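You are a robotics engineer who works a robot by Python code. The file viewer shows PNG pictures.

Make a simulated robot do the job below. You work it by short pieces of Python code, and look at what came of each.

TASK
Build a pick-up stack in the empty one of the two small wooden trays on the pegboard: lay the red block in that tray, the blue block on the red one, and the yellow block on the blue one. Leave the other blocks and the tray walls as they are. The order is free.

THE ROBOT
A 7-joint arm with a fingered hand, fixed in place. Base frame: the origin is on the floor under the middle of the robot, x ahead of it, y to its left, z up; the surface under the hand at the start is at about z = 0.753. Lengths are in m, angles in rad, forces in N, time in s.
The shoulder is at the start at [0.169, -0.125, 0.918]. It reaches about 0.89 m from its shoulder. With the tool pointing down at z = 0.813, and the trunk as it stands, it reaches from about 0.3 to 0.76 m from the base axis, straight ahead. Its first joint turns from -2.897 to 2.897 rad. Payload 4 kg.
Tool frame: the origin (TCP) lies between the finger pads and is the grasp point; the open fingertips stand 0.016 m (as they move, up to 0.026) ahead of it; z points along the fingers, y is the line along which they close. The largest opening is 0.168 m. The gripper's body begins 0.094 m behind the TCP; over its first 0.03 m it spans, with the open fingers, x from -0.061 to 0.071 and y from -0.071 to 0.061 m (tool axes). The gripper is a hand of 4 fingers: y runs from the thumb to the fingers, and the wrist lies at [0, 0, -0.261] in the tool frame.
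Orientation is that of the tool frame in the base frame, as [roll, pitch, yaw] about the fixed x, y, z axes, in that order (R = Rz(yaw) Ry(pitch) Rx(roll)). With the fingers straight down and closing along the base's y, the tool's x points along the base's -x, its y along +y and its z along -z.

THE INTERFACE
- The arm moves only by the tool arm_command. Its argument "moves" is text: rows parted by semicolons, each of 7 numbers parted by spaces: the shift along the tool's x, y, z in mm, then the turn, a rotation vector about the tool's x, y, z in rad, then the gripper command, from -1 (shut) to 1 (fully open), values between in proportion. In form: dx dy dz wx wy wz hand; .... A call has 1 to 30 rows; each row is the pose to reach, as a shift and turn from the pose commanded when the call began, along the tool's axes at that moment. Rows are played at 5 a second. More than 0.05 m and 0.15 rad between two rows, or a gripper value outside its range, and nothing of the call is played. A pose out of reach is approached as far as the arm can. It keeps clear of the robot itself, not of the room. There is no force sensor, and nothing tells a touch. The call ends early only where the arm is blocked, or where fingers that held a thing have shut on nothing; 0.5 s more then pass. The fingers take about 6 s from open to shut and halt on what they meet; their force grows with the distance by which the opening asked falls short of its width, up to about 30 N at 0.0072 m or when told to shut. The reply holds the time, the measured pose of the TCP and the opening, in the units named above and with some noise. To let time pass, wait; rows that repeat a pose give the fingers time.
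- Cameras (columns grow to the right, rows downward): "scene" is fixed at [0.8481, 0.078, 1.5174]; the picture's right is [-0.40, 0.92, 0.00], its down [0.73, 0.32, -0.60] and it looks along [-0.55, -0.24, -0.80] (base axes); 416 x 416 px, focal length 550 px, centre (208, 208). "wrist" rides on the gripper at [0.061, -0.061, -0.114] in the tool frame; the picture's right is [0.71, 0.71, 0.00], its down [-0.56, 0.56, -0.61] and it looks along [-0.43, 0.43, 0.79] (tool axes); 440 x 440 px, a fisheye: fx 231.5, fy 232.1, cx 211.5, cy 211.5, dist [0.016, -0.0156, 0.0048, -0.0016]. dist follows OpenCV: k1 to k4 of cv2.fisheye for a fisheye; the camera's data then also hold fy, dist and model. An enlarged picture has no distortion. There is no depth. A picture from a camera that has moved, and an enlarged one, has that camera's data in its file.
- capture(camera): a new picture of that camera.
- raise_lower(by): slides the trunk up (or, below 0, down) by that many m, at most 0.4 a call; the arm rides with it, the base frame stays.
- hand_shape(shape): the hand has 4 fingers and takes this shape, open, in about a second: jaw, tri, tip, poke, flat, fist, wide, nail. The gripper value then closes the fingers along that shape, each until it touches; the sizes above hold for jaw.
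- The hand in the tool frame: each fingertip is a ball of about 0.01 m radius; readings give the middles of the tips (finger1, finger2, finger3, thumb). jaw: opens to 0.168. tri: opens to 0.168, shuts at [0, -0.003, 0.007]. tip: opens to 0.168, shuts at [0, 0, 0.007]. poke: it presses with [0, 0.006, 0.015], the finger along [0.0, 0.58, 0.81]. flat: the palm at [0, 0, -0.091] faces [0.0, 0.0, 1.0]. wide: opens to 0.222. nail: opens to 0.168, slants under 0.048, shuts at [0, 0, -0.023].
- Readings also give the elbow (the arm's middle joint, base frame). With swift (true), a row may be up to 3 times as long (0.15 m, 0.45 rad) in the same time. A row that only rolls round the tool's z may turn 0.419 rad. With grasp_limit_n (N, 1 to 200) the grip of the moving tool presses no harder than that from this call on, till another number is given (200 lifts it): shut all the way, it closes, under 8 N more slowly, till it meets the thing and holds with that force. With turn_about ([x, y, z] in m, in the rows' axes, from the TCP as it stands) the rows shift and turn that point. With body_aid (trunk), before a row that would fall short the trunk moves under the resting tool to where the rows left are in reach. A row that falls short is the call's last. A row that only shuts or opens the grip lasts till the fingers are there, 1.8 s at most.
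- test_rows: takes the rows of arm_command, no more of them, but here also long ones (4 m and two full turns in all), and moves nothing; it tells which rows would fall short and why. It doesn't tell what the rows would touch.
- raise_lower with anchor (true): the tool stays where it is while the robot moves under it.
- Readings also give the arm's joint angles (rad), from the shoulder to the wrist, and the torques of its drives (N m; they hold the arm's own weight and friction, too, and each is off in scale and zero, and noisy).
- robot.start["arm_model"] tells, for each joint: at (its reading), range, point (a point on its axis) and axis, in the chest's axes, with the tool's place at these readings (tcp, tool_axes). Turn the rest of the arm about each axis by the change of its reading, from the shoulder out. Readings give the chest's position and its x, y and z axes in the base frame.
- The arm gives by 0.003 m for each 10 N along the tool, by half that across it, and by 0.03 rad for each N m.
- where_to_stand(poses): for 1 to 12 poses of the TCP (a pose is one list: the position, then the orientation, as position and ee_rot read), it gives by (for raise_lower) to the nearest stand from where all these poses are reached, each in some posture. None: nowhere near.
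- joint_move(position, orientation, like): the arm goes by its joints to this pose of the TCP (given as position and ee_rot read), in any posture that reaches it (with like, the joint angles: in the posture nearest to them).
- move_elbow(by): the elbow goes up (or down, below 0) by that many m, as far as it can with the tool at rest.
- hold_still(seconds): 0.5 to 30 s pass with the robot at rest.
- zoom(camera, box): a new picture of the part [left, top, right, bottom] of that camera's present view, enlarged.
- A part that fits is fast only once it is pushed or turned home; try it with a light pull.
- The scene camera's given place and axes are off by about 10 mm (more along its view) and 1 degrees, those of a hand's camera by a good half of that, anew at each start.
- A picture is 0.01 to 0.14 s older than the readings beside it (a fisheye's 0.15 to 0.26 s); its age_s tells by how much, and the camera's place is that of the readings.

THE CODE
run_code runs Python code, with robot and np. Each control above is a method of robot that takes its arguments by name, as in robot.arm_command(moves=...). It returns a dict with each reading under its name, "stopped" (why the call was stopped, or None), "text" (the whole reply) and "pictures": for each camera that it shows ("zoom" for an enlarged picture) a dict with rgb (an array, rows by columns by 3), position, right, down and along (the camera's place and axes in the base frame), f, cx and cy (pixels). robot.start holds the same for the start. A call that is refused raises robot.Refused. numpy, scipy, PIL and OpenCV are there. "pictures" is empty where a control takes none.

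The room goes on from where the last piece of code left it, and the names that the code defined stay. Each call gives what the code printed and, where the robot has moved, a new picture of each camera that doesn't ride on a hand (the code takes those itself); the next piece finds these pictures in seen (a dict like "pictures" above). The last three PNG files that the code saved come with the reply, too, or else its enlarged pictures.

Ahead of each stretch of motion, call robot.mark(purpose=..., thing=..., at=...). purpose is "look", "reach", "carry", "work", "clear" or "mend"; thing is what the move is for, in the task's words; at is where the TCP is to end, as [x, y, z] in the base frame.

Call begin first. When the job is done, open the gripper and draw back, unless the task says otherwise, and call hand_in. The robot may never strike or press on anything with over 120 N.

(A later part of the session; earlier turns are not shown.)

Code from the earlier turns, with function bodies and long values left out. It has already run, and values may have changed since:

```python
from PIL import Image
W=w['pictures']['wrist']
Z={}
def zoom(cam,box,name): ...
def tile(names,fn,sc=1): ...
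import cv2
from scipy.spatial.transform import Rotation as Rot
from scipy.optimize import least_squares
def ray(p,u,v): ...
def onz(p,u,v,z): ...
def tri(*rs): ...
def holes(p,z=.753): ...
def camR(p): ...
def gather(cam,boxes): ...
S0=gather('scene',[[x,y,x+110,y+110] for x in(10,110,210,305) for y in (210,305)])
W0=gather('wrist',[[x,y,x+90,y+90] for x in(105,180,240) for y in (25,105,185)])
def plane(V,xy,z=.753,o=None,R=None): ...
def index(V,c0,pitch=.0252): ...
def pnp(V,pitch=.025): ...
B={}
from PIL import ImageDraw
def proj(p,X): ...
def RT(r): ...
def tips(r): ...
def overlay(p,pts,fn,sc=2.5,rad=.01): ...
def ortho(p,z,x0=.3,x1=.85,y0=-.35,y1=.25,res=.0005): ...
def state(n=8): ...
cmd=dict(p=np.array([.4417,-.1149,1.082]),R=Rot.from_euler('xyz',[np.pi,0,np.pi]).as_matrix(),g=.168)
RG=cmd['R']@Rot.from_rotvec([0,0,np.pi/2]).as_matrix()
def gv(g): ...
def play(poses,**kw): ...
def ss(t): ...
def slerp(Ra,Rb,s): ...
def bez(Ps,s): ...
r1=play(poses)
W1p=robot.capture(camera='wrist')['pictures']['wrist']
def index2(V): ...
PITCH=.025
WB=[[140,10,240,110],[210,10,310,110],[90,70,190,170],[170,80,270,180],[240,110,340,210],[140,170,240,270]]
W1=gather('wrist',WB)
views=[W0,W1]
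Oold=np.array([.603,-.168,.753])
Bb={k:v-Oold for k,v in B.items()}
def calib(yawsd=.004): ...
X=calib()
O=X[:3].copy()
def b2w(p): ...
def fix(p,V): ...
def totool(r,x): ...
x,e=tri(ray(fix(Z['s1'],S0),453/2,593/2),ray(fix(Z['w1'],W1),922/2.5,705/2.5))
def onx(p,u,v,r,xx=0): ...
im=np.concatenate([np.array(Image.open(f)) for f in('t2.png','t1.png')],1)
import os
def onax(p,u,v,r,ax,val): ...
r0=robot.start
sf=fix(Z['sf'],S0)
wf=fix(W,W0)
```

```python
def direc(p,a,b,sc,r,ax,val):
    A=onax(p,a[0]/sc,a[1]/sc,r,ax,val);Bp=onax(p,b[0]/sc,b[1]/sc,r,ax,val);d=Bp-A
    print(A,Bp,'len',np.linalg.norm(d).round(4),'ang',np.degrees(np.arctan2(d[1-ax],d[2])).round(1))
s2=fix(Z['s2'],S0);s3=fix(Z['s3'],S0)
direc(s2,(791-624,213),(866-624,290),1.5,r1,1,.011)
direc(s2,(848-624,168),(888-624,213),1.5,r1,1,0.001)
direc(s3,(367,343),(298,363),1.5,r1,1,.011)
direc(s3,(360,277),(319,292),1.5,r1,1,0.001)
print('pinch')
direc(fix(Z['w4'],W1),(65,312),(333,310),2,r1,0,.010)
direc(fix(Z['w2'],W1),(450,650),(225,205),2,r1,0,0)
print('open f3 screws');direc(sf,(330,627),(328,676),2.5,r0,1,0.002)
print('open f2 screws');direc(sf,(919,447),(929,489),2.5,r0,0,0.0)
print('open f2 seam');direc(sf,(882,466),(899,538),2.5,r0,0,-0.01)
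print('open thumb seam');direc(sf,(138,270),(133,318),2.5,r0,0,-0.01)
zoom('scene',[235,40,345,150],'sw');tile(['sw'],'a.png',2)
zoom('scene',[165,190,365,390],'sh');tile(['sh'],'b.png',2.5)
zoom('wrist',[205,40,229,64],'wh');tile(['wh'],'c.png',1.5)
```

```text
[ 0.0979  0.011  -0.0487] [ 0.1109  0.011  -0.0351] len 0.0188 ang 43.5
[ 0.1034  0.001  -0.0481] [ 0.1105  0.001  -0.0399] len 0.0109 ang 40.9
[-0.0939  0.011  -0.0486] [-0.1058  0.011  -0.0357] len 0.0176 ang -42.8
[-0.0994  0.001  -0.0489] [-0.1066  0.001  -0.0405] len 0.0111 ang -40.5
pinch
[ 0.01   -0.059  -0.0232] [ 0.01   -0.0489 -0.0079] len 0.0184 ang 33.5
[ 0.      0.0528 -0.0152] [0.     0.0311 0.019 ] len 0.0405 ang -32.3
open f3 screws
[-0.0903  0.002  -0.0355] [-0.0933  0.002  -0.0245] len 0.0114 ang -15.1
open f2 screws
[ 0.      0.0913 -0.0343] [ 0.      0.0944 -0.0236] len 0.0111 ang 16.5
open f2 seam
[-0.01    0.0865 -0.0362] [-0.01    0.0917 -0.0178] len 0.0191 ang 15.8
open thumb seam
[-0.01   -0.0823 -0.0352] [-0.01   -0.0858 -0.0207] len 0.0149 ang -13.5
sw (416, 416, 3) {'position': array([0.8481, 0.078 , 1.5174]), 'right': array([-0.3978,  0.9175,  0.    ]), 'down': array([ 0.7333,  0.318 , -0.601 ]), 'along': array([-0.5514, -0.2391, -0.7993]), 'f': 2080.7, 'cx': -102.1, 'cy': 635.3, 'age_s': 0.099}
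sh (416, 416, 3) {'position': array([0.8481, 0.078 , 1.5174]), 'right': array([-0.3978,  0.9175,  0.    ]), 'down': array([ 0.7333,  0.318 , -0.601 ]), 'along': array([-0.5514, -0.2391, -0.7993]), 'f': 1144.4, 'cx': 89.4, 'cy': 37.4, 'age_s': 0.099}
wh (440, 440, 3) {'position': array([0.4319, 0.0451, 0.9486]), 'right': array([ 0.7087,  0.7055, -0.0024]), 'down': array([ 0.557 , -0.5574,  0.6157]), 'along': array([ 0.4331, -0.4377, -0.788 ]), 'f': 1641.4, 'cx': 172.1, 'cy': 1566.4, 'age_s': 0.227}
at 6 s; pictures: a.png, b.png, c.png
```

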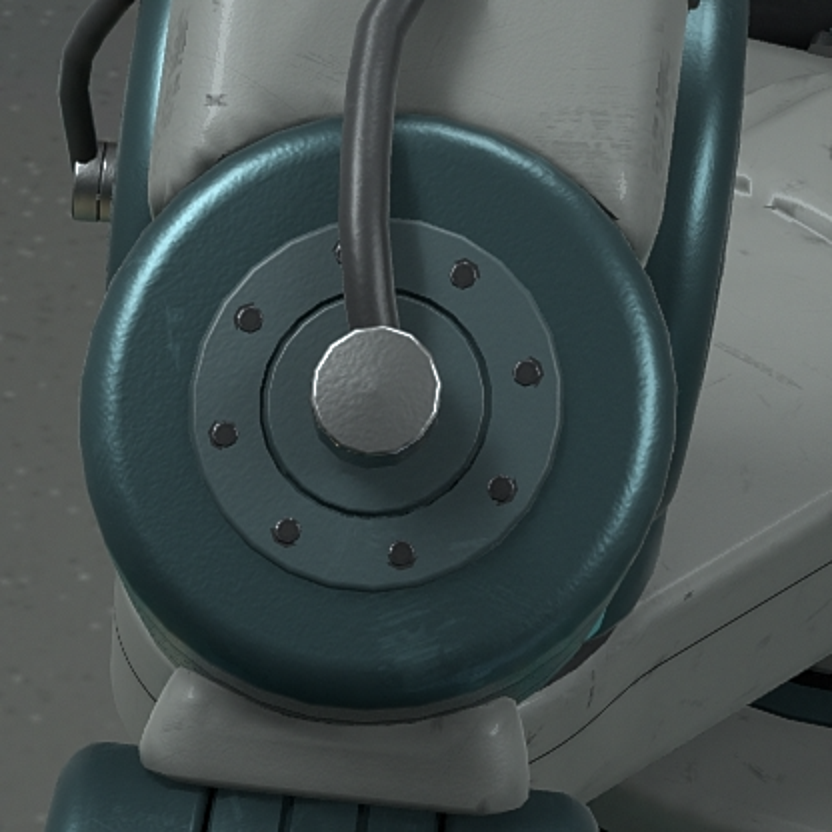

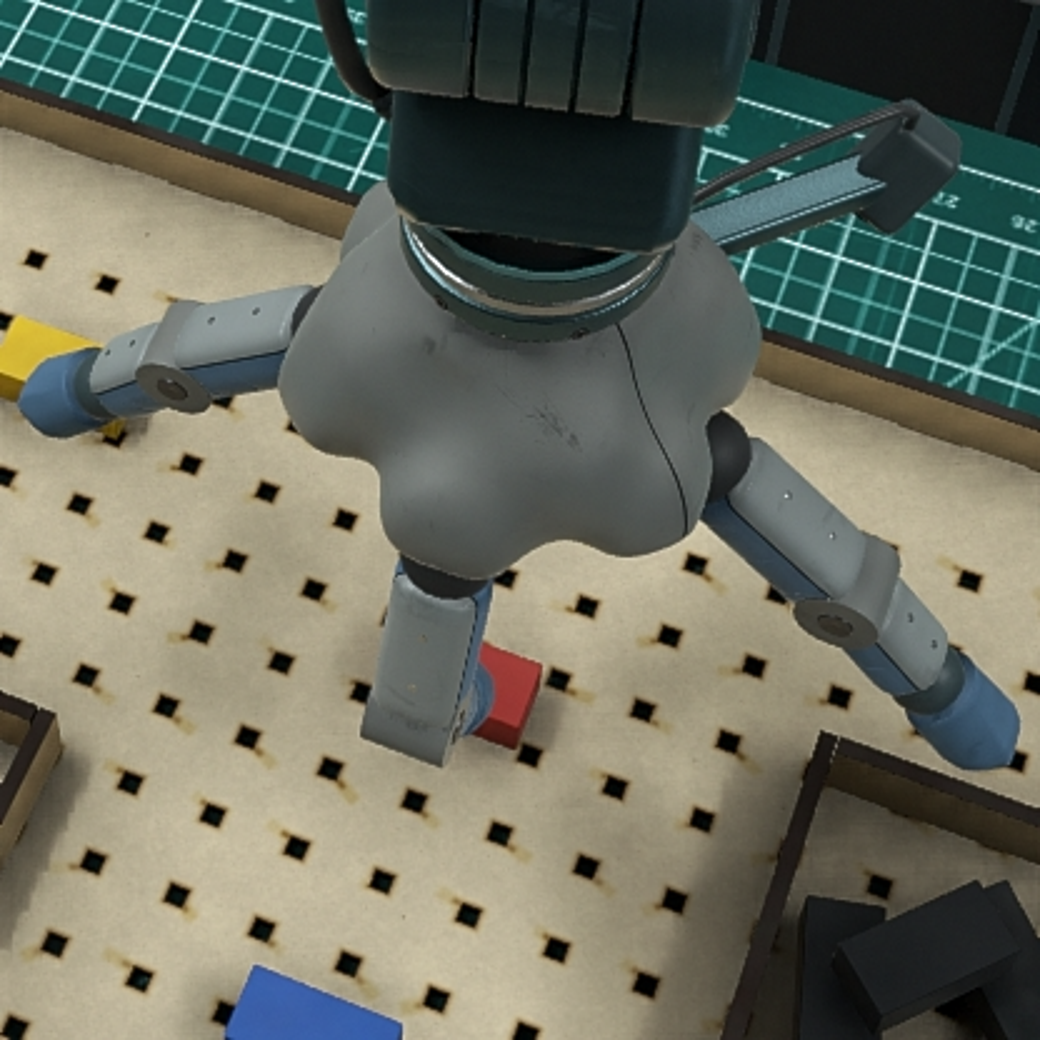

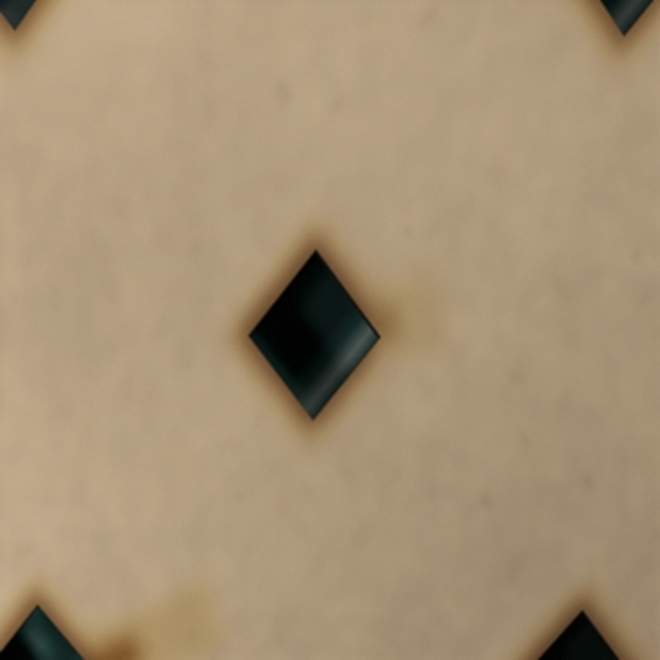

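```python
am=robot.start['arm_model']
def fk(r):
    q=np.array(r['joint angles'])-am['at'];R=np.eye(3);t=np.zeros(3);out=[]
    for i in range(7):
        p=np.array(am['point'][i]);a=np.array(am['axis'][i]);a=a/np.linalg.norm(a)
        out.append((R@p+t+r['chest position'],R@a))
        Ri=Rot.from_rotvec(a*q[i]).as_matrix();t=R@(p-Ri@p)+t;R=R@Ri
    return out,R@np.array(am['tcp'])+t+r['chest position']
J,tcp=fk(r1);print(tcp,r1['position'],J[3],r1['elbow'],J[4],J[5])
wr=np.array(r1['position'])+RT(r1)@[0,0,-.2608];print(wr)
zoom('scene',[222,120,332,230],'sj')
overlay(fix(Z['sj'],S0),[wr+J[5][1]*a for a in np.arange(-.06,.061,.01)],'a.png',2.5,.002)
overlay(fix(Z['sw'],S0),[J[4][0]+(wr-J[5][0])+J[4][1]*a for a in np.arange(-.08,.01,.02)]+[J[3][0]+J[3][1]*a for a in np.arange(-.06,.061,.01)],'b.png',2.5,.002)
```

```text
[ 0.4933 -0.0173  0.8348] [0.4919, -0.018, 0.8353] (array([ 0.2605, -0.0701,  1.2567]), array([-0.223 ,  0.9748, -0.    ])) [0.2591, -0.0689, 1.2529] (array([ 0.4389, -0.0293,  1.1448]), array([-0.6407, -0.1466, -0.7536])) (array([ 0.494 , -0.0169,  1.0956]), array([-0.2216,  0.9751, -0.0013]))
[ 0.4923 -0.0175  1.0961]
sj (416, 416, 3) {'position': array([0.8481, 0.078 , 1.5174]), 'right': array([-0.3978,  0.9175,  0.    ]), 'down': array([ 0.7333,  0.318 , -0.601 ]), 'along': array([-0.5514, -0.2391, -0.7993]), 'f': 2080.7, 'cx': -52.9, 'cy': 332.8, 'age_s': 0.099}
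at 6 s; pictures: a.png, b.png
```

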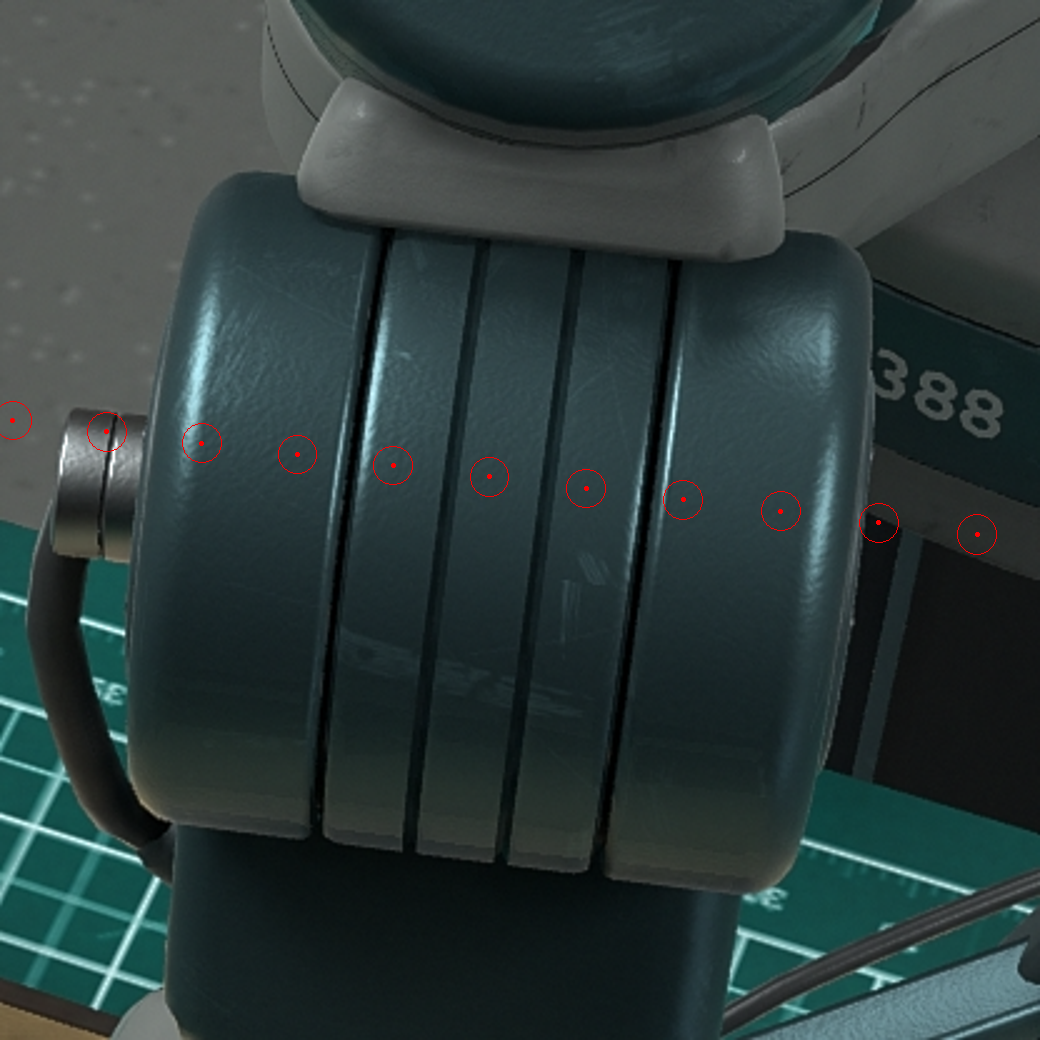

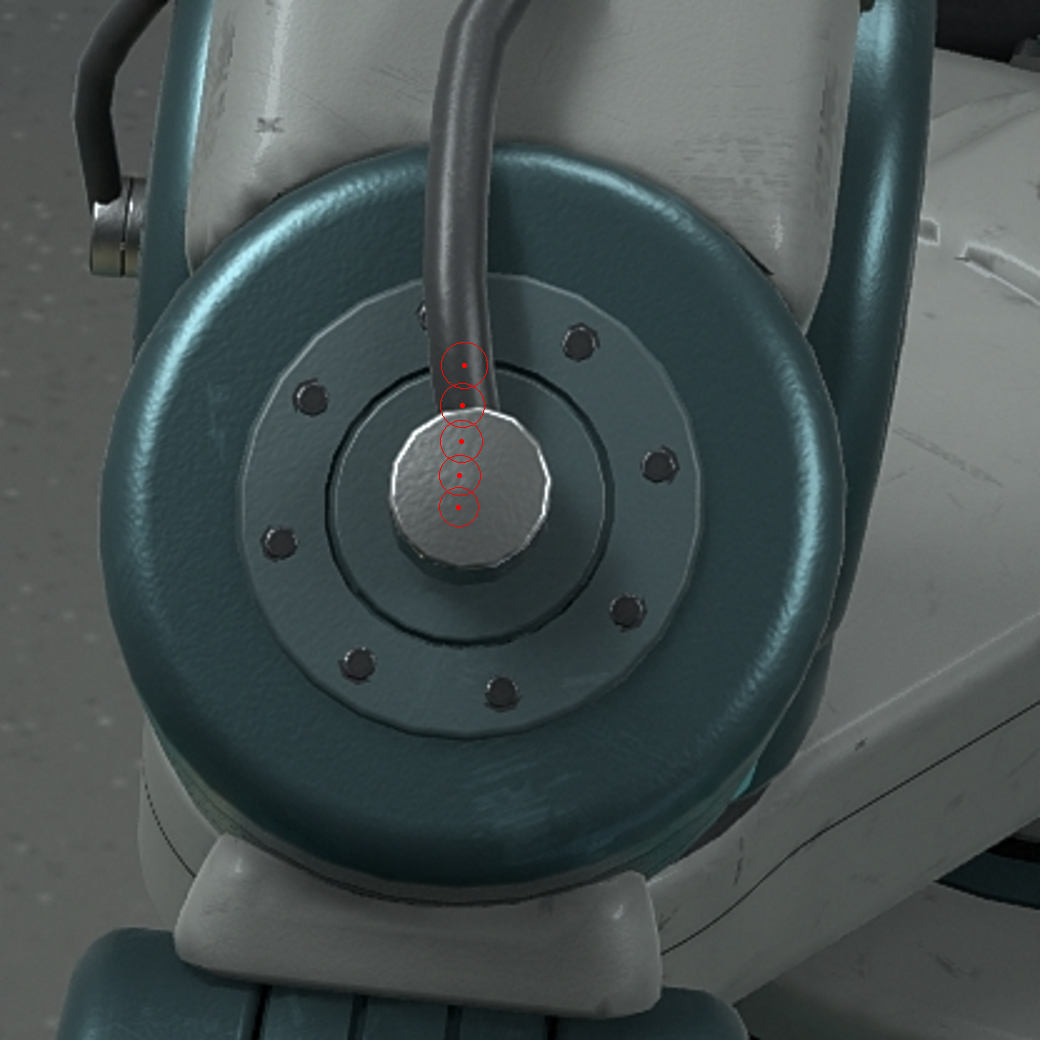

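```python
def orth(p,z,x0,x1,y0,y1,res=.0003):
    X_,Y_=np.meshgrid(np.arange(x0,x1,res),np.arange(y0,y1,res),indexing='ij');d=np.stack([X_,Y_,np.full_like(X_,z)],-1)-p['position']
    x,y,zz=d@p['right'],d@p['down'],d@p['along']
    return cv2.remap(p['rgb'].mean(2).astype('f'),(p['f']*x/zz+p['cx']-.5).astype('f'),(p['f']*y/zz+p['cy']-.5).astype('f'),cv2.INTER_LINEAR)
for dz in np.arange(-.016,0,.001):
    a=orth(fix(Z['sc'],S0),O[2]+dz,.33,.37,-.32,-.29);b=orth(fix(Z['wc'],W0),O[2]+dz,.33,.37,-.32,-.29);m=(a>0)&(b>0)
    print(round(dz,3),np.corrcoef(a[m],b[m])[0,1].round(3),end='; ')
def calib2():
    def res(x):
        O_=x[:3];Rb=Rot.from_rotvec([0,0,x[3]]).as_matrix();t=x[5:8];dR=Rot.from_rotvec(x[8:11]).as_matrix();out=[]
        def fx(p,V):
            q=dict(p);q['position']=O_+Rb@V['ob'];q['right'],q['down'],q['along']=(Rb@V['Rb']).T;return q
        for V in views:
            Rt=RT(V['r'])
            out+=list((O_+Rb@V['ob']-(V['o']+Rt@t))/.0005)
            out+=list(Rot.from_matrix((Rb@V['Rb'])@(V['R']@dR).T).as_rotvec()/.002)
        out+=list(t/.006)+list(x[8:11]/.01)+list((O_+Rb@S0['ob']-S0['o'])/.015)+[x[3]/.006,(x[4]-1)]
        o,d=ray(fx(Z['sj'],S0),106/2.5,485/2.5);n=np.cross(d,J[5][1]);out.append((wr-o)@n/np.linalg.norm(n)/.0006)
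        o,d=ray(fx(Z['sj'],S0),499/2.5,531/2.5);n=J[5][1]-d*(d@J[5][1]);out.append((wr-o)@n/np.linalg.norm(n)/.001)
        a=onax(fx(Z['sf'],S0),843/2.5,427/2.5,r0,0,-.0123);b=onax(fx(Z['sf'],S0),161/2.5,249/2.5,r0,0,-.0123);out.append((a[1]+b[1])/2/.0005)
        a=onax(fx(Z['s3'],S0),428/1.5,356/1.5,r1,1,.0123);b=onax(fx(Z['s2'],S0),94/1.5,180/1.5,r1,1,.0123);out.append((a[0]+b[0])/2/.0005)
        a=onax(fx(Z['w1'],W1),922/2.5,705/2.5,r1,0,.0123);b=onax(fx(Z['w1'],W1),293/2.5,241/2.5,r1,0,.0123);out.append((a[1]+b[1])/2/.002)
        return np.array(out)
    f=least_squares(res,np.r_[O,0,1,np.zeros(6)]);print('\nx',f.x);print('sd',np.sqrt(np.diag(np.linalg.inv(f.jac.T@f.jac))));print('res',f.fun.round(1));return f.x
X=calib2();O=X[:3].copy();print({k:b2w(v) for k,v in Bb.items()})
overlay(fix(Z['sf'],S0),tips(r0),'a.png')
overlay(fix(Z['w1'],W1),tips(r1),'b.png')
overlay(fix(Z['sh'],S0),tips(r1),'c.png')
```

```text
-0.016 -0.074; -0.015 -0.057; -0.014 -0.034; -0.013 -0.004; -0.012 0.045; -0.011 0.101; -0.01 0.172; -0.009 0.267; -0.008 0.442; -0.007 0.736; -0.006 0.98; -0.005 0.847; -0.004 0.505; -0.003 0.264; -0.002 0.142; -0.001 0.072; 
x [ 0.6013 -0.1746  0.7614  0.0029  1.      0.0011 -0.0062 -0.0081 -0.0063  0.0046 -0.0111]
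sd [0.0005 0.0006 0.0011 0.0042 1.     0.0005 0.0007 0.0011 0.0014 0.0029 0.0035]
res [-0.8 -1.6  0.   0.7 -0.5 -0.   1.6 -0.8  0.1  0.4  0.6  0.3  0.2 -1.  -1.3 -0.6  0.5 -1.1 -0.2 -0.5 -0.6  0.5  0.  -0.2 -0.4  0.9  1.4 -0.2]
{'y': array([ 0.4412, -0.1699,  0.7762]), 'r': array([ 0.4906, -0.0251,  0.7763]), 'b': array([ 0.6004, -0.0246,  0.7762])}
at 6 s; pictures: a.png, b.png, c.png
```

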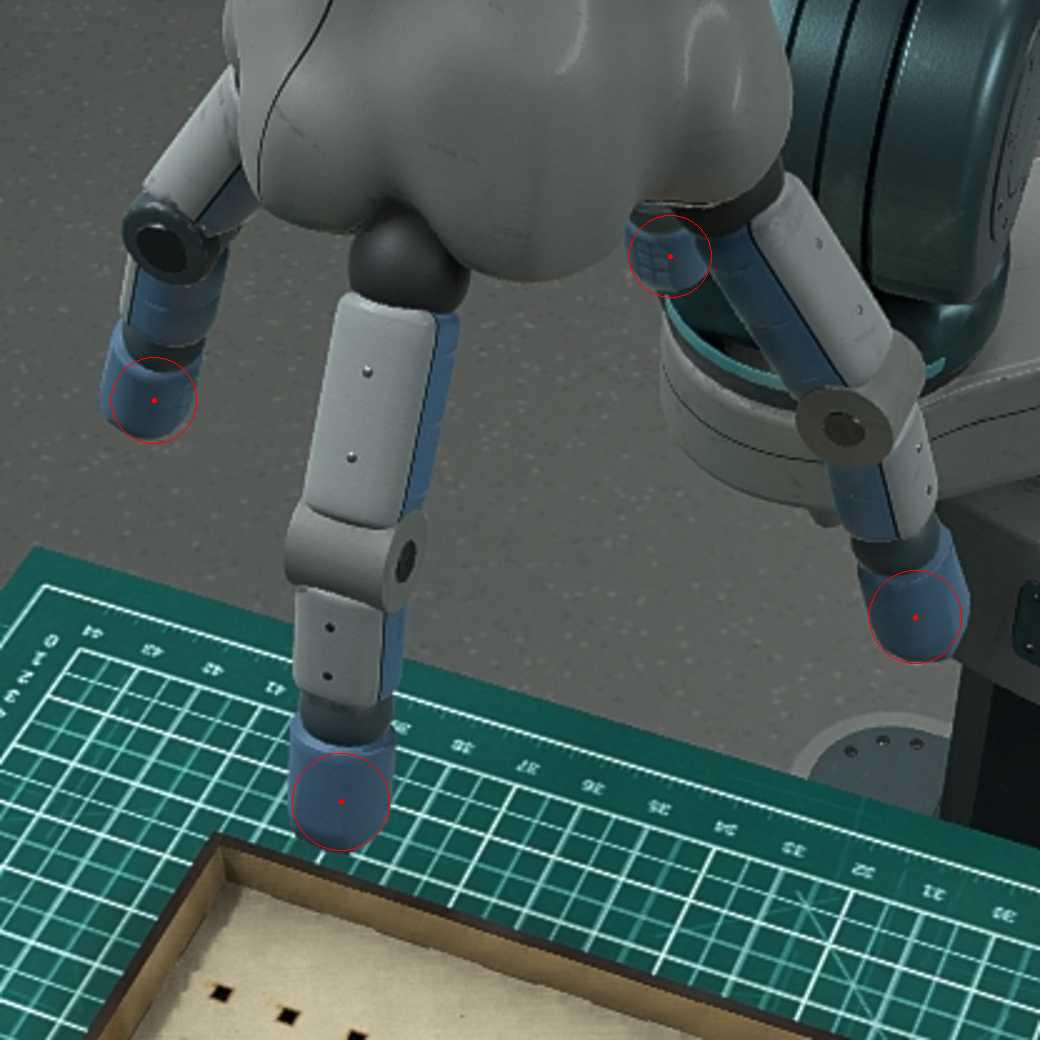

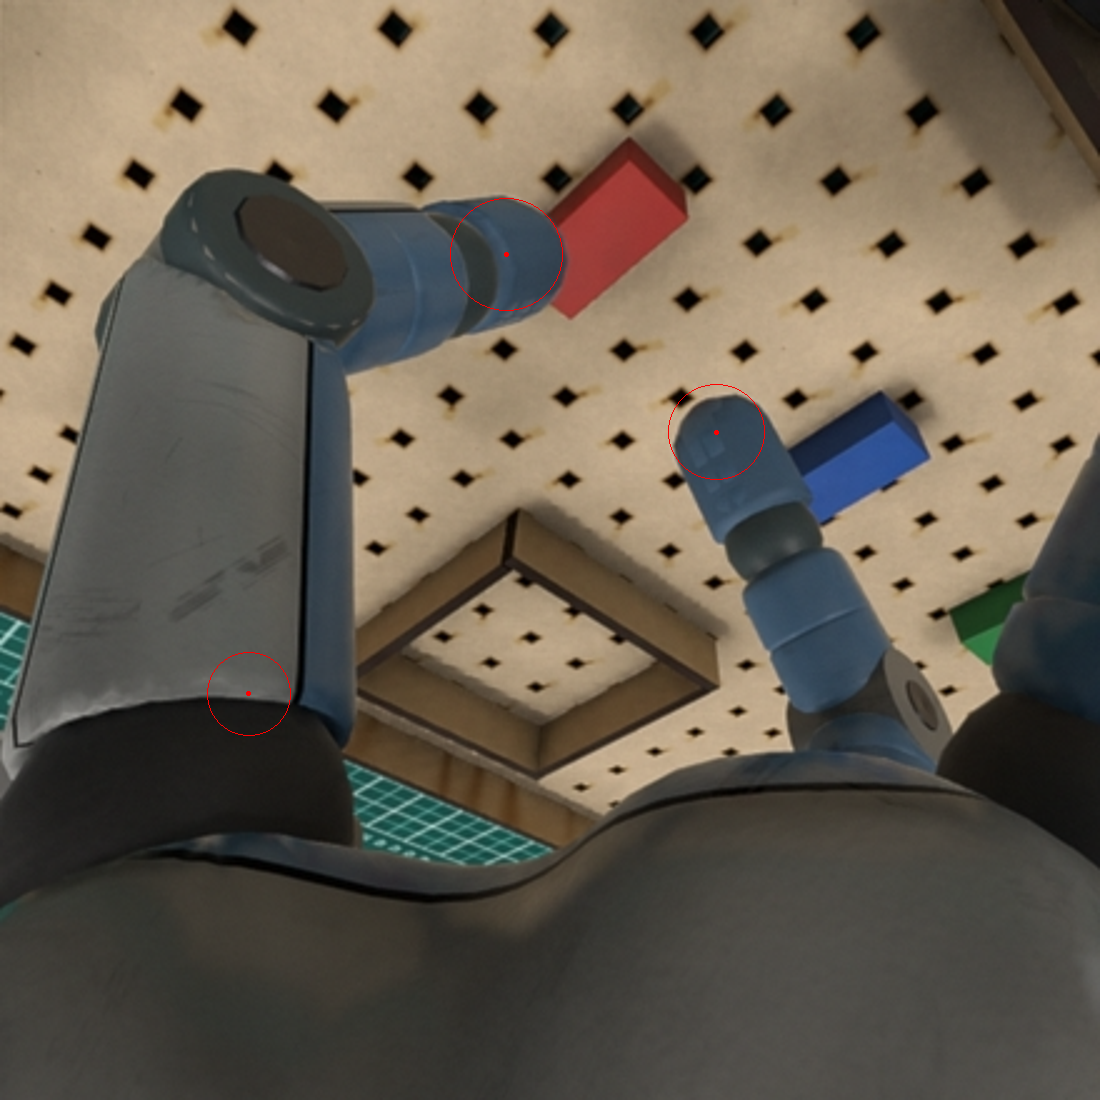

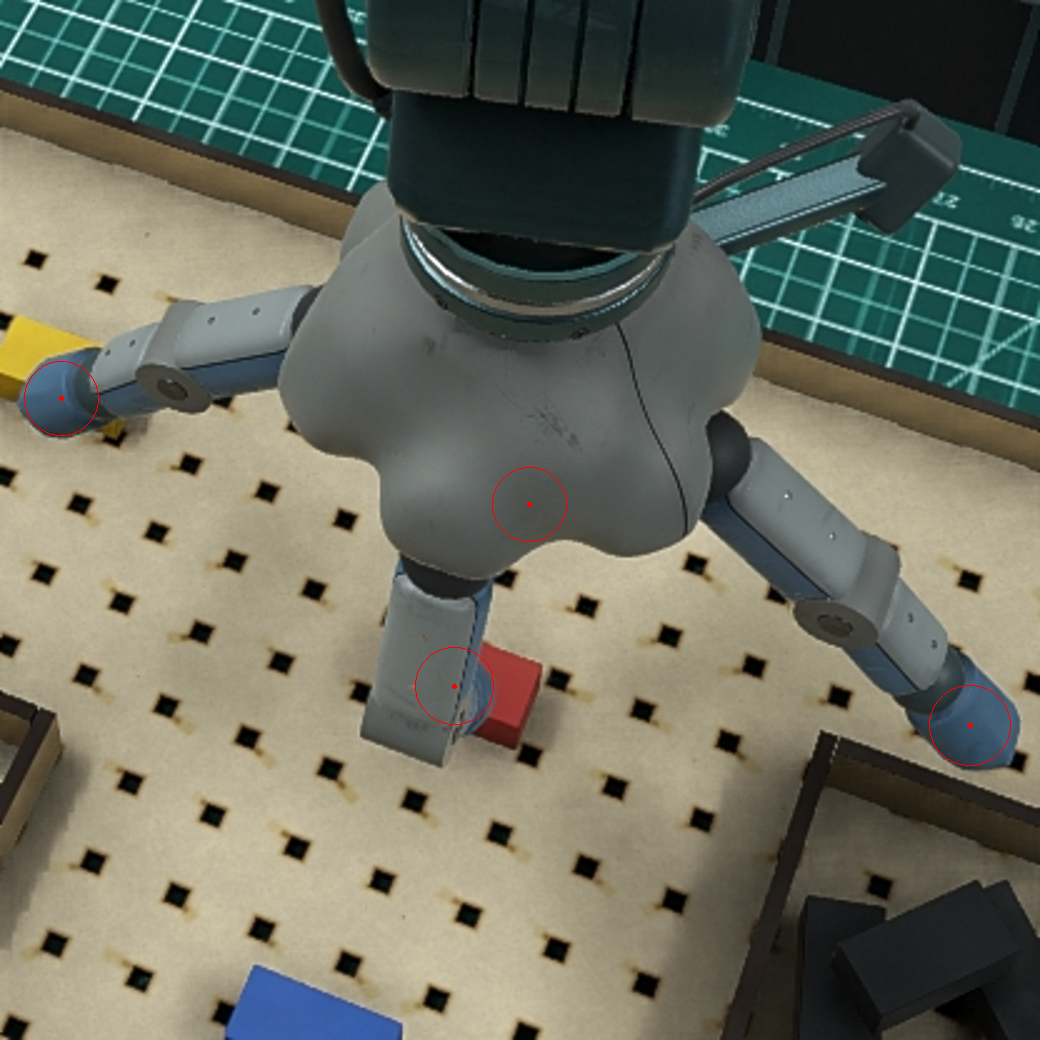

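```python
p0=cmd['p'].copy();p1=np.array([.4911,-.025,.7785]);n=8
poses=[(bez([p0,p1+[0,0,.035],p1+[0,0,.015],p1],ss(i/n)),RG,.040-.004*min(1,i/2)) for i in range(1,n+1)]
robot.mark(purpose='reach',thing='red block',at=p1.tolist())
r2=play(poses)
WB2=[[120,0,260,140],[200,0,340,140],[70,60,210,200],[150,80,290,220],[220,110,340,230],[140,190,260,310],[200,190,320,310]]
def view(r,name,box=[140,150,290,300]):
    V=gather('wrist',WB2);index2(V);pnp(V);V['r']=r
    Rt=RT(r);print('O from this view',V['o']+Rt@X[5:8]-Rot.from_rotvec([0,0,X[3]]).apply(V['ob']))
    Z[name]=robot.zoom(camera='wrist',box=box)['pictures']['zoom']
    return V
W2=view(r2,'g1')
overlay(fix(Z['g1'],W2),tips(r2),'a.png')
zoom('scene',[165,200,375,410],'sh2');overlay(fix(Z['sh2'],S0),tips(r2),'b.png')
```

```text
stopped: None | cmd [ 0.4911 -0.025   0.7785]
clock: 7.6
position: [0.4914, -0.0252, 0.778]
ee_rot: [3.141, 0.002, 1.569]
finger_gap: 0.0356
shape: tip
fingertips: [[0.1241, 0.0003, -0.012], [0.0003, 0.0285, 0.0067], [-0.1243, -0.0001, -0.0121], [-0.0003, -0.0272, 0.0068]]
joint angles: [0.532, -0.738, 0.223, 2.271, 0.002, 0.649, 0.208]
joint torques: [0.24, 0.32, -10.09, -4.42, 0.04, 0.04, -0.03]
elbow: [0.2945, -0.0644, 1.2507]
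joints allow a turn about the tool's z of: [3.142, -3.316]
trunk travel left (down, up): [-0.482, 0.108]
chest position: [0.001, 0.0002, 0.9982]
chest axes: [[1.0, 0.0, -0.0001], [0.0, 1.0, 0.0], [0.0001, 0.0, 1.0]]
lattice offset [ 0.003  -0.0005]
resid [0.0011 0.0007] 69 69
O from this view [ 0.6004 -0.1758  0.7604]
sh2 (416, 416, 3) {'position': array([0.8481, 0.078 , 1.5174]), 'right': array([-0.3978,  0.9175,  0.    ]), 'down': array([ 0.7333,  0.318 , -0.601 ]), 'along': array([-0.5514, -0.2391, -0.7993]), 'f': 1089.9, 'cx': 85.2, 'cy': 15.8, 'age_s': 0.097}
at 8 s; pictures: scene, a.png, b.png
```

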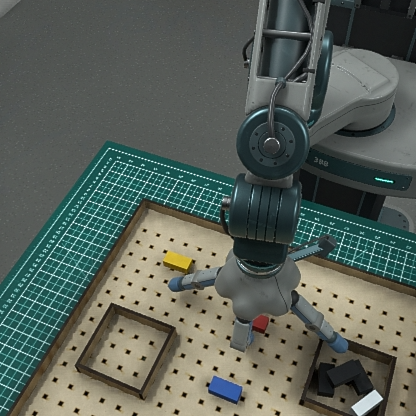

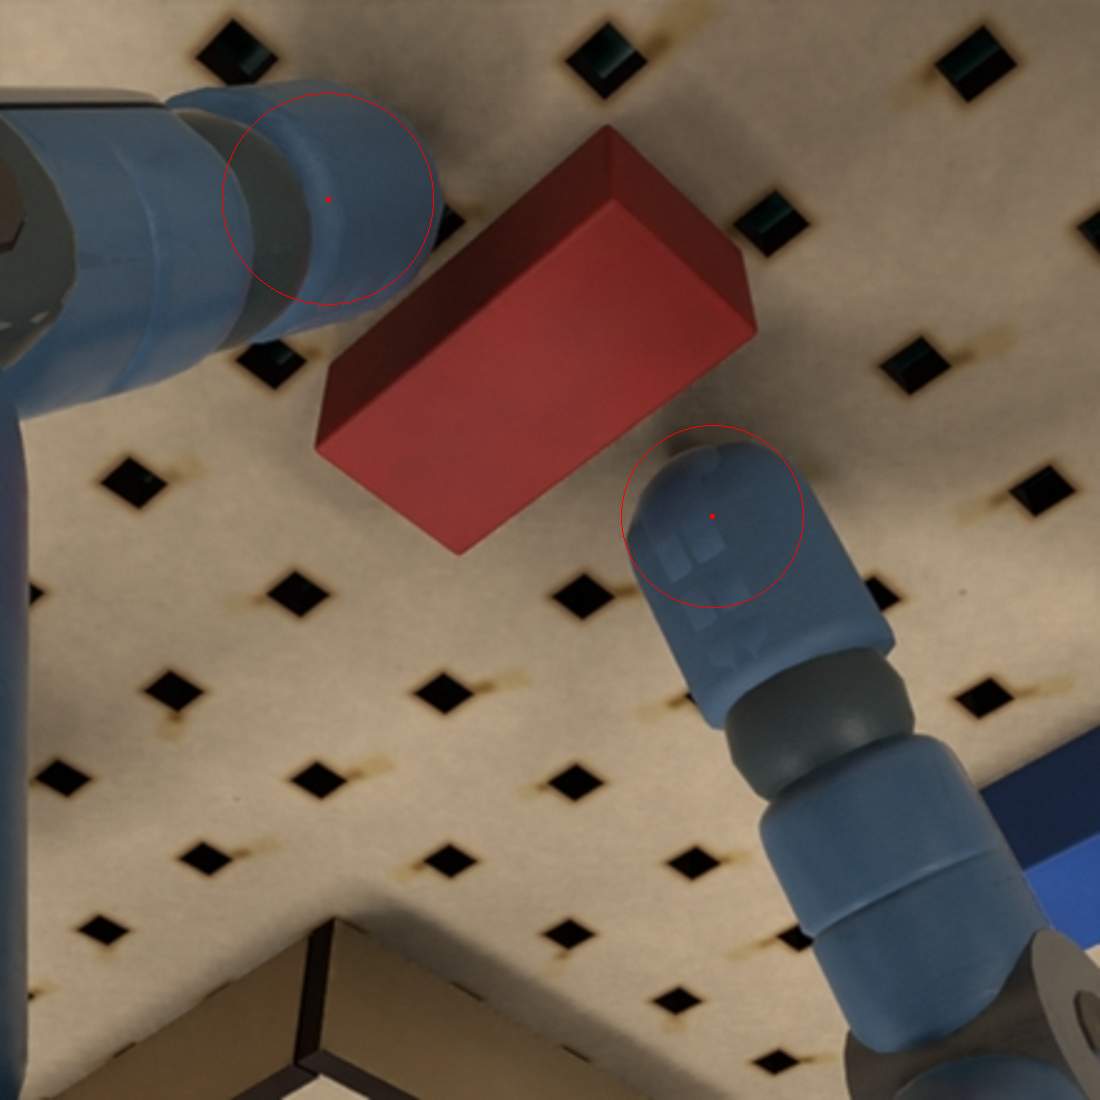

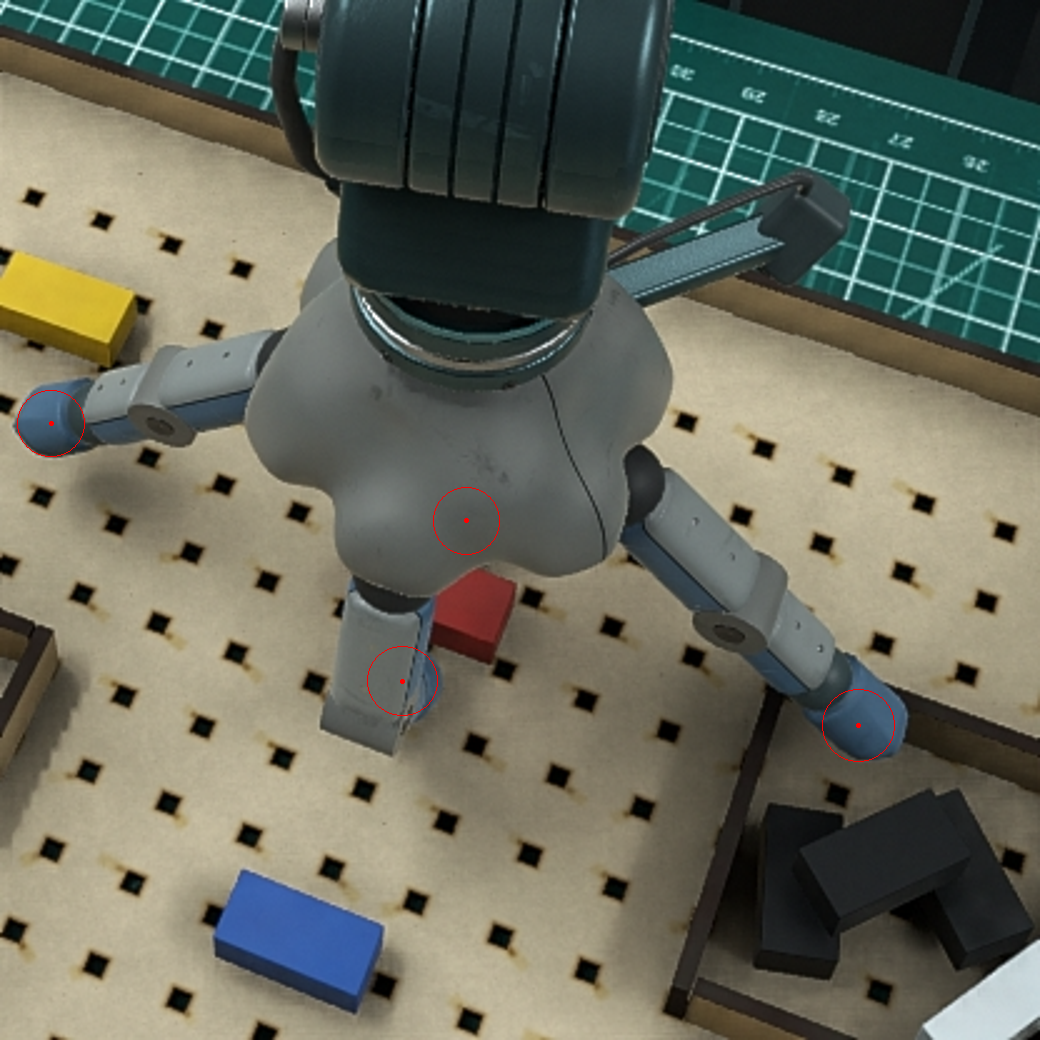

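```python
r3=play([(cmd['p'],RG,0)],grasp_limit_n=8)
zoom('wrist',[140,150,290,300],'g2');tile(['g2'],'a.png',2.5)
```

```text
stopped: None | cmd [ 0.4911 -0.025   0.7785]
clock: 9.1
position: [0.4913, -0.0252, 0.7781]
ee_rot: [3.141, 0.002, 1.569]
finger_gap: 0.0183
shape: tip
fingertips: [[0.116, -0.0006, -0.0064], [0.0002, 0.0186, 0.0063], [-0.1165, -0.0001, -0.0067], [0.0001, -0.0174, 0.006]]
joint angles: [0.532, -0.738, 0.223, 2.271, 0.002, 0.649, 0.208]
joint torques: [-0.02, 0.42, -9.71, -4.67, 0.01, 0.12, -0.03]
elbow: [0.2945, -0.0644, 1.2507]
joints allow a turn about the tool's z of: [3.142, -3.316]
trunk travel left (down, up): [-0.482, 0.108]
chest position: [0.001, 0.0002, 0.9982]
chest axes: [[1.0, 0.0, -0.0001], [0.0, 1.0, 0.0], [0.0001, 0.0, 1.0]]
g2 (440, 440, 3) {'position': array([0.4306, 0.037 , 0.8924]), 'right': array([ 0.708 ,  0.7062, -0.0014]), 'down': array([ 0.5579, -0.5579,  0.6144]), 'along': array([ 0.4331, -0.4358, -0.7889]), 'f': 623.3, 'cx': 208.7, 'cy': 177.8, 'age_s': 0.228}
at 9 s; pictures: scene, a.png
```

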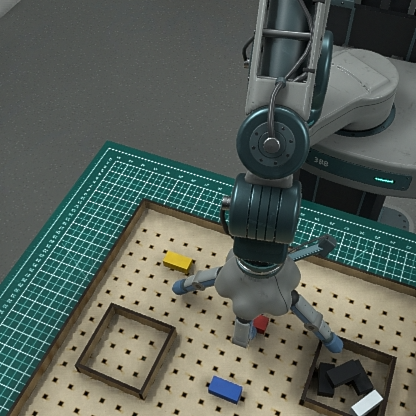

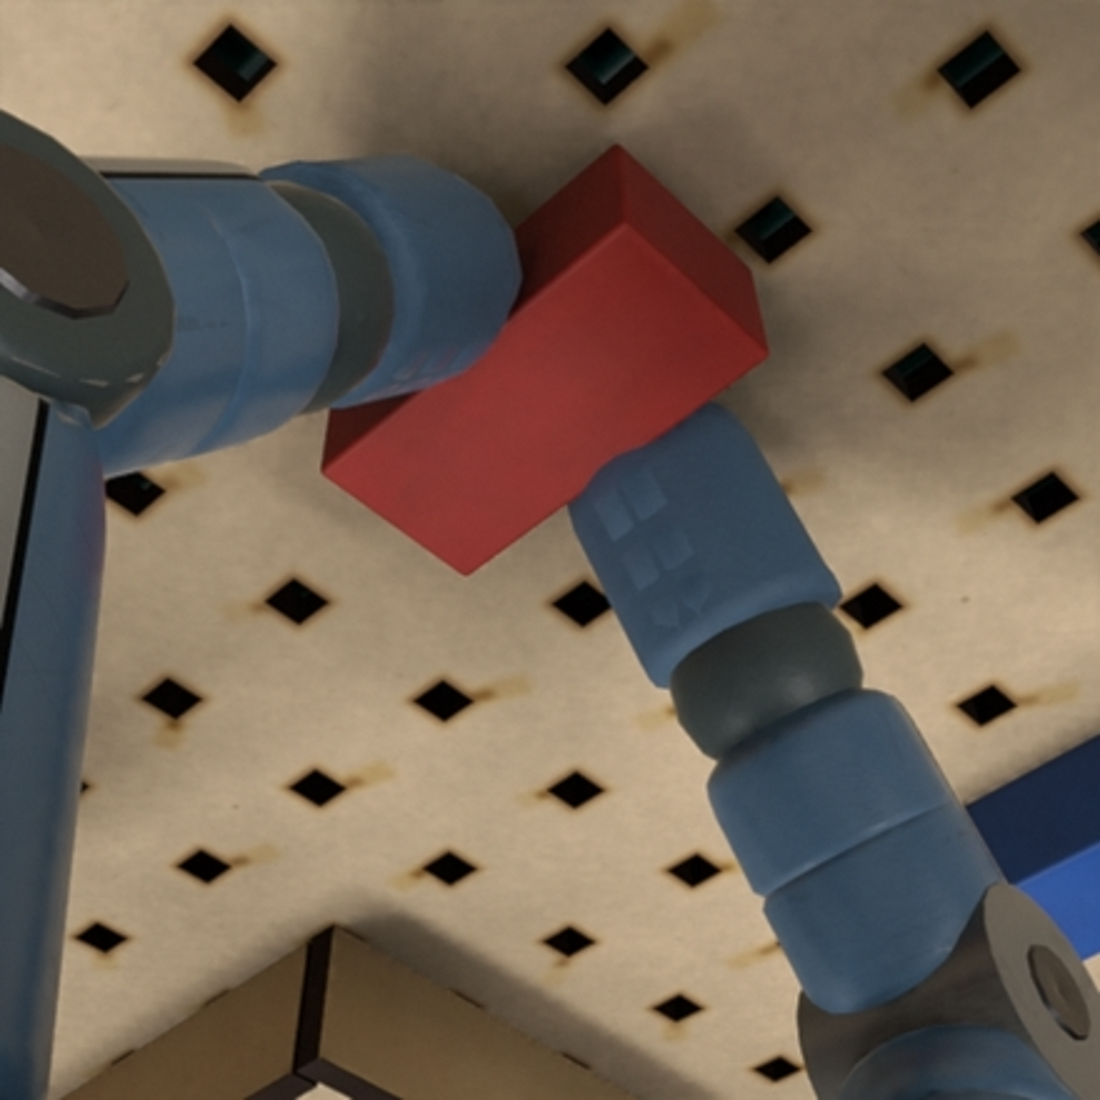

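```python
Rz=lambda a:Rot.from_rotvec([0,0,np.radians(a)]).as_matrix()
RP=Rz(-49)@RG
def arc(p1,R1,ztop,n,g=None,up=.025,dn=.012):
    p0=cmd['p'].copy();p1=np.array(p1,float);a=p0+[0,0,up];b=p1+[0,0,dn]
    pts=[p0+(a-p0)*s for s in np.linspace(0,1,20)[:-1]]
    pts+=[bez([a,[a[0],a[1],ztop],[(a[0]+b[0])/2,(a[1]+b[1])/2,ztop],[b[0],b[1],ztop],b],s) for s in np.linspace(0,1,200)]
    pts+=[b+(p1-b)*s for s in np.linspace(0,1,20)[1:]]
    pts=np.array(pts);L=np.r_[0,np.cumsum(np.linalg.norm(np.diff(pts,axis=0),axis=1))];out=[]
    for i in range(1,n+1):
        p=np.array([np.interp(ss(i/n)*L[-1],L,pts[:,k]) for k in range(3)])
        h=np.linalg.norm((p-p0)[:2])/np.linalg.norm((p1-p0)[:2])
        out.append((p,slerp(cmd['R'],R1,h),cmd['g'] if (g is None or h<.15) else g))
    return out
T=np.array([.6004,-.1752])
robot.mark(purpose='carry',thing='red block',at=[T[0],T[1],.778])
r4=play(arc([T[0],T[1],.808],RP,.85,16))
W3=view(r4,'g3');tile(['g3'],'a.png',2.5)
Image.fromarray(robot.capture(camera='wrist')['pictures']['wrist']['rgb']).resize((1100,1100),Image.BICUBIC).save('b.png')
```

```text
stopped: stopped in row 11: the held thing left the tool; the commanded pose is now the measured one | cmd [ 0.6004 -0.1752  0.808 ]
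clock: 11.8
position: [0.5678, -0.1292, 0.843]
ee_rot: [-3.138, -0.001, 0.972]
finger_gap: 0.0003
shape: tip
fingertips: [[0.1238, -0.0003, -0.0116], [-0.0005, 0.0075, 0.0072], [-0.122, -0.0003, -0.0111], [-0.0004, -0.0071, 0.0054]]
joint angles: [0.592, -0.492, 0.314, 1.855, -0.002, 0.974, 0.503]
joint torques: [-0.41, 0.69, -12.37, -5.95, -0.09, 0.17, -0.06]
elbow: [0.3129, -0.1057, 1.234]
joints allow a turn about the tool's z of: [2.618, -3.665]
trunk travel left (down, up): [-0.482, 0.108]
chest position: [0.001, 0.0002, 0.9978]
chest axes: [[1.0, 0.0, -0.0001], [0.0, 1.0, 0.0], [0.0001, 0.0, 1.0]]
stopped in row 11: the held thing left the tool; the commanded pose is now the measured one
lattice offset [ 0.0016 -0.0016]
resid [0.0007 0.0007] 132 132
O from this view [ 0.5993 -0.1743  0.7616]
at 12 s; pictures: scene, a.png, b.png
```

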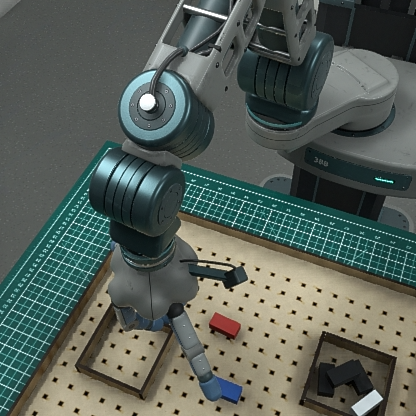

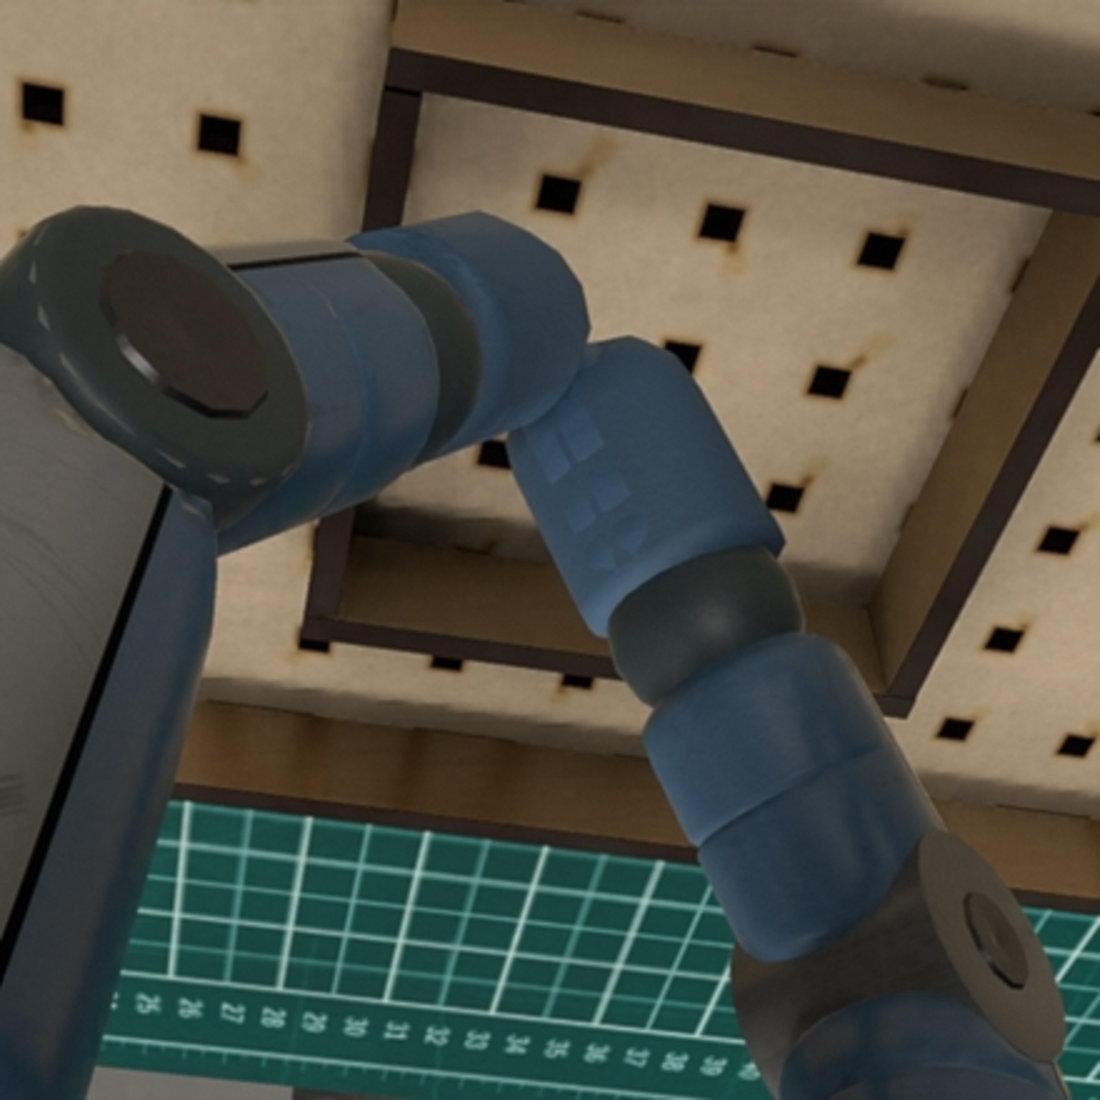

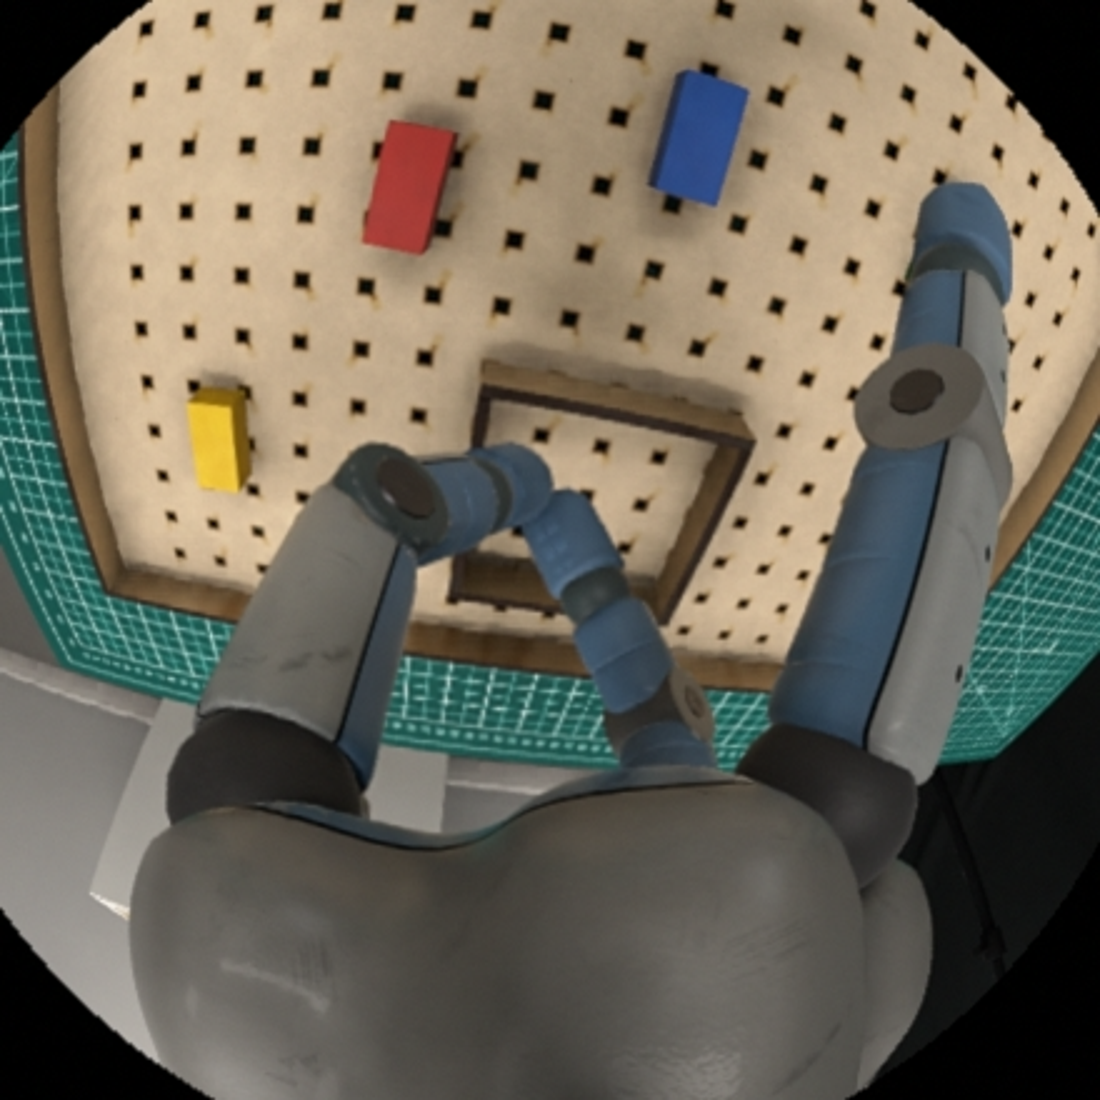

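```python
cmd.update(p=np.array(r4['position']),R=RT(r4),g=0)
zoom('scene',[115,285,185,355],'s4')
zoom('scene',[190,290,260,360],'sr2');zoom('wrist',[125,35,205,115],'wr2')
im=Image.new('RGB',(1712,880));im.paste(Image.fromarray(Z['sr2']['rgb']).resize((832,832),Image.BICUBIC),(0,0));im.paste(Image.fromarray(Z['wr2']['rgb']).resize((880,880),Image.BICUBIC),(832,0));im.save('b.png')
def grid(p,r,fn,sc,xx=0):
    im=Image.fromarray(np.clip(p['rgb']*1.5,0,255).astype('uint8'));im=im.resize((int(im.width*sc),int(im.height*sc)),Image.BICUBIC);d=ImageDraw.Draw(im)
    f=lambda y,z:tuple(proj(p,np.array(r['position'])+RT(r)@[xx,y,z])[:2]*sc)
    for z in np.arange(-.01,.021,.005): d.line([f(-.03,z),f(.03,z)],fill='yellow');d.text(f(.031,z),f'{z*1000:.0f}',fill='yellow')
    for y in np.arange(-.03,.031,.01): d.line([f(y,-.01),f(y,.02)],fill='yellow')
    im.save(fn)
grid(fix(Z['s4'],S0),r4,'a.png',2.5)
zoom('wrist',[175,160,265,250],'g4');grid(fix(Z['g4'],W3),r4,'c.png',2.5)
```

```text
s4 (416, 416, 3) {'position': array([0.8481, 0.078 , 1.5174]), 'right': array([-0.3978,  0.9175,  0.    ]), 'down': array([ 0.7333,  0.318 , -0.601 ]), 'along': array([-0.5514, -0.2391, -0.7993]), 'f': 3269.6, 'cx': 552.7, 'cy': -457.6, 'age_s': 0.114}
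sr2 (416, 416, 3) {'position': array([0.8481, 0.078 , 1.5174]), 'right': array([-0.3978,  0.9175,  0.    ]), 'down': array([ 0.7333,  0.318 , -0.601 ]), 'along': array([-0.5514, -0.2391, -0.7993]), 'f': 3269.6, 'cx': 107.0, 'cy': -487.3, 'age_s': 0.114}
wr2 (440, 440, 3) {'position': array([ 0.5517, -0.0432,  0.9576]), 'right': array([ 0.983 ,  0.1837, -0.0006]), 'down': array([ 0.1455, -0.7762,  0.6135]), 'along': array([ 0.1123, -0.6031, -0.7897]), 'f': 775.4, 'cx': 423.3, 'cy': 781.5, 'age_s': 0.242}
g4 (440, 440, 3) {'position': array([ 0.5517, -0.0432,  0.9576]), 'right': array([ 0.983 ,  0.1837, -0.0006]), 'down': array([ 0.1455, -0.7762,  0.6135]), 'along': array([ 0.1123, -0.6031, -0.7897]), 'f': 1098.9, 'cx': 177.2, 'cy': 252.3, 'age_s': 0.242}
at 12 s; pictures: b.png, a.png, c.png
```

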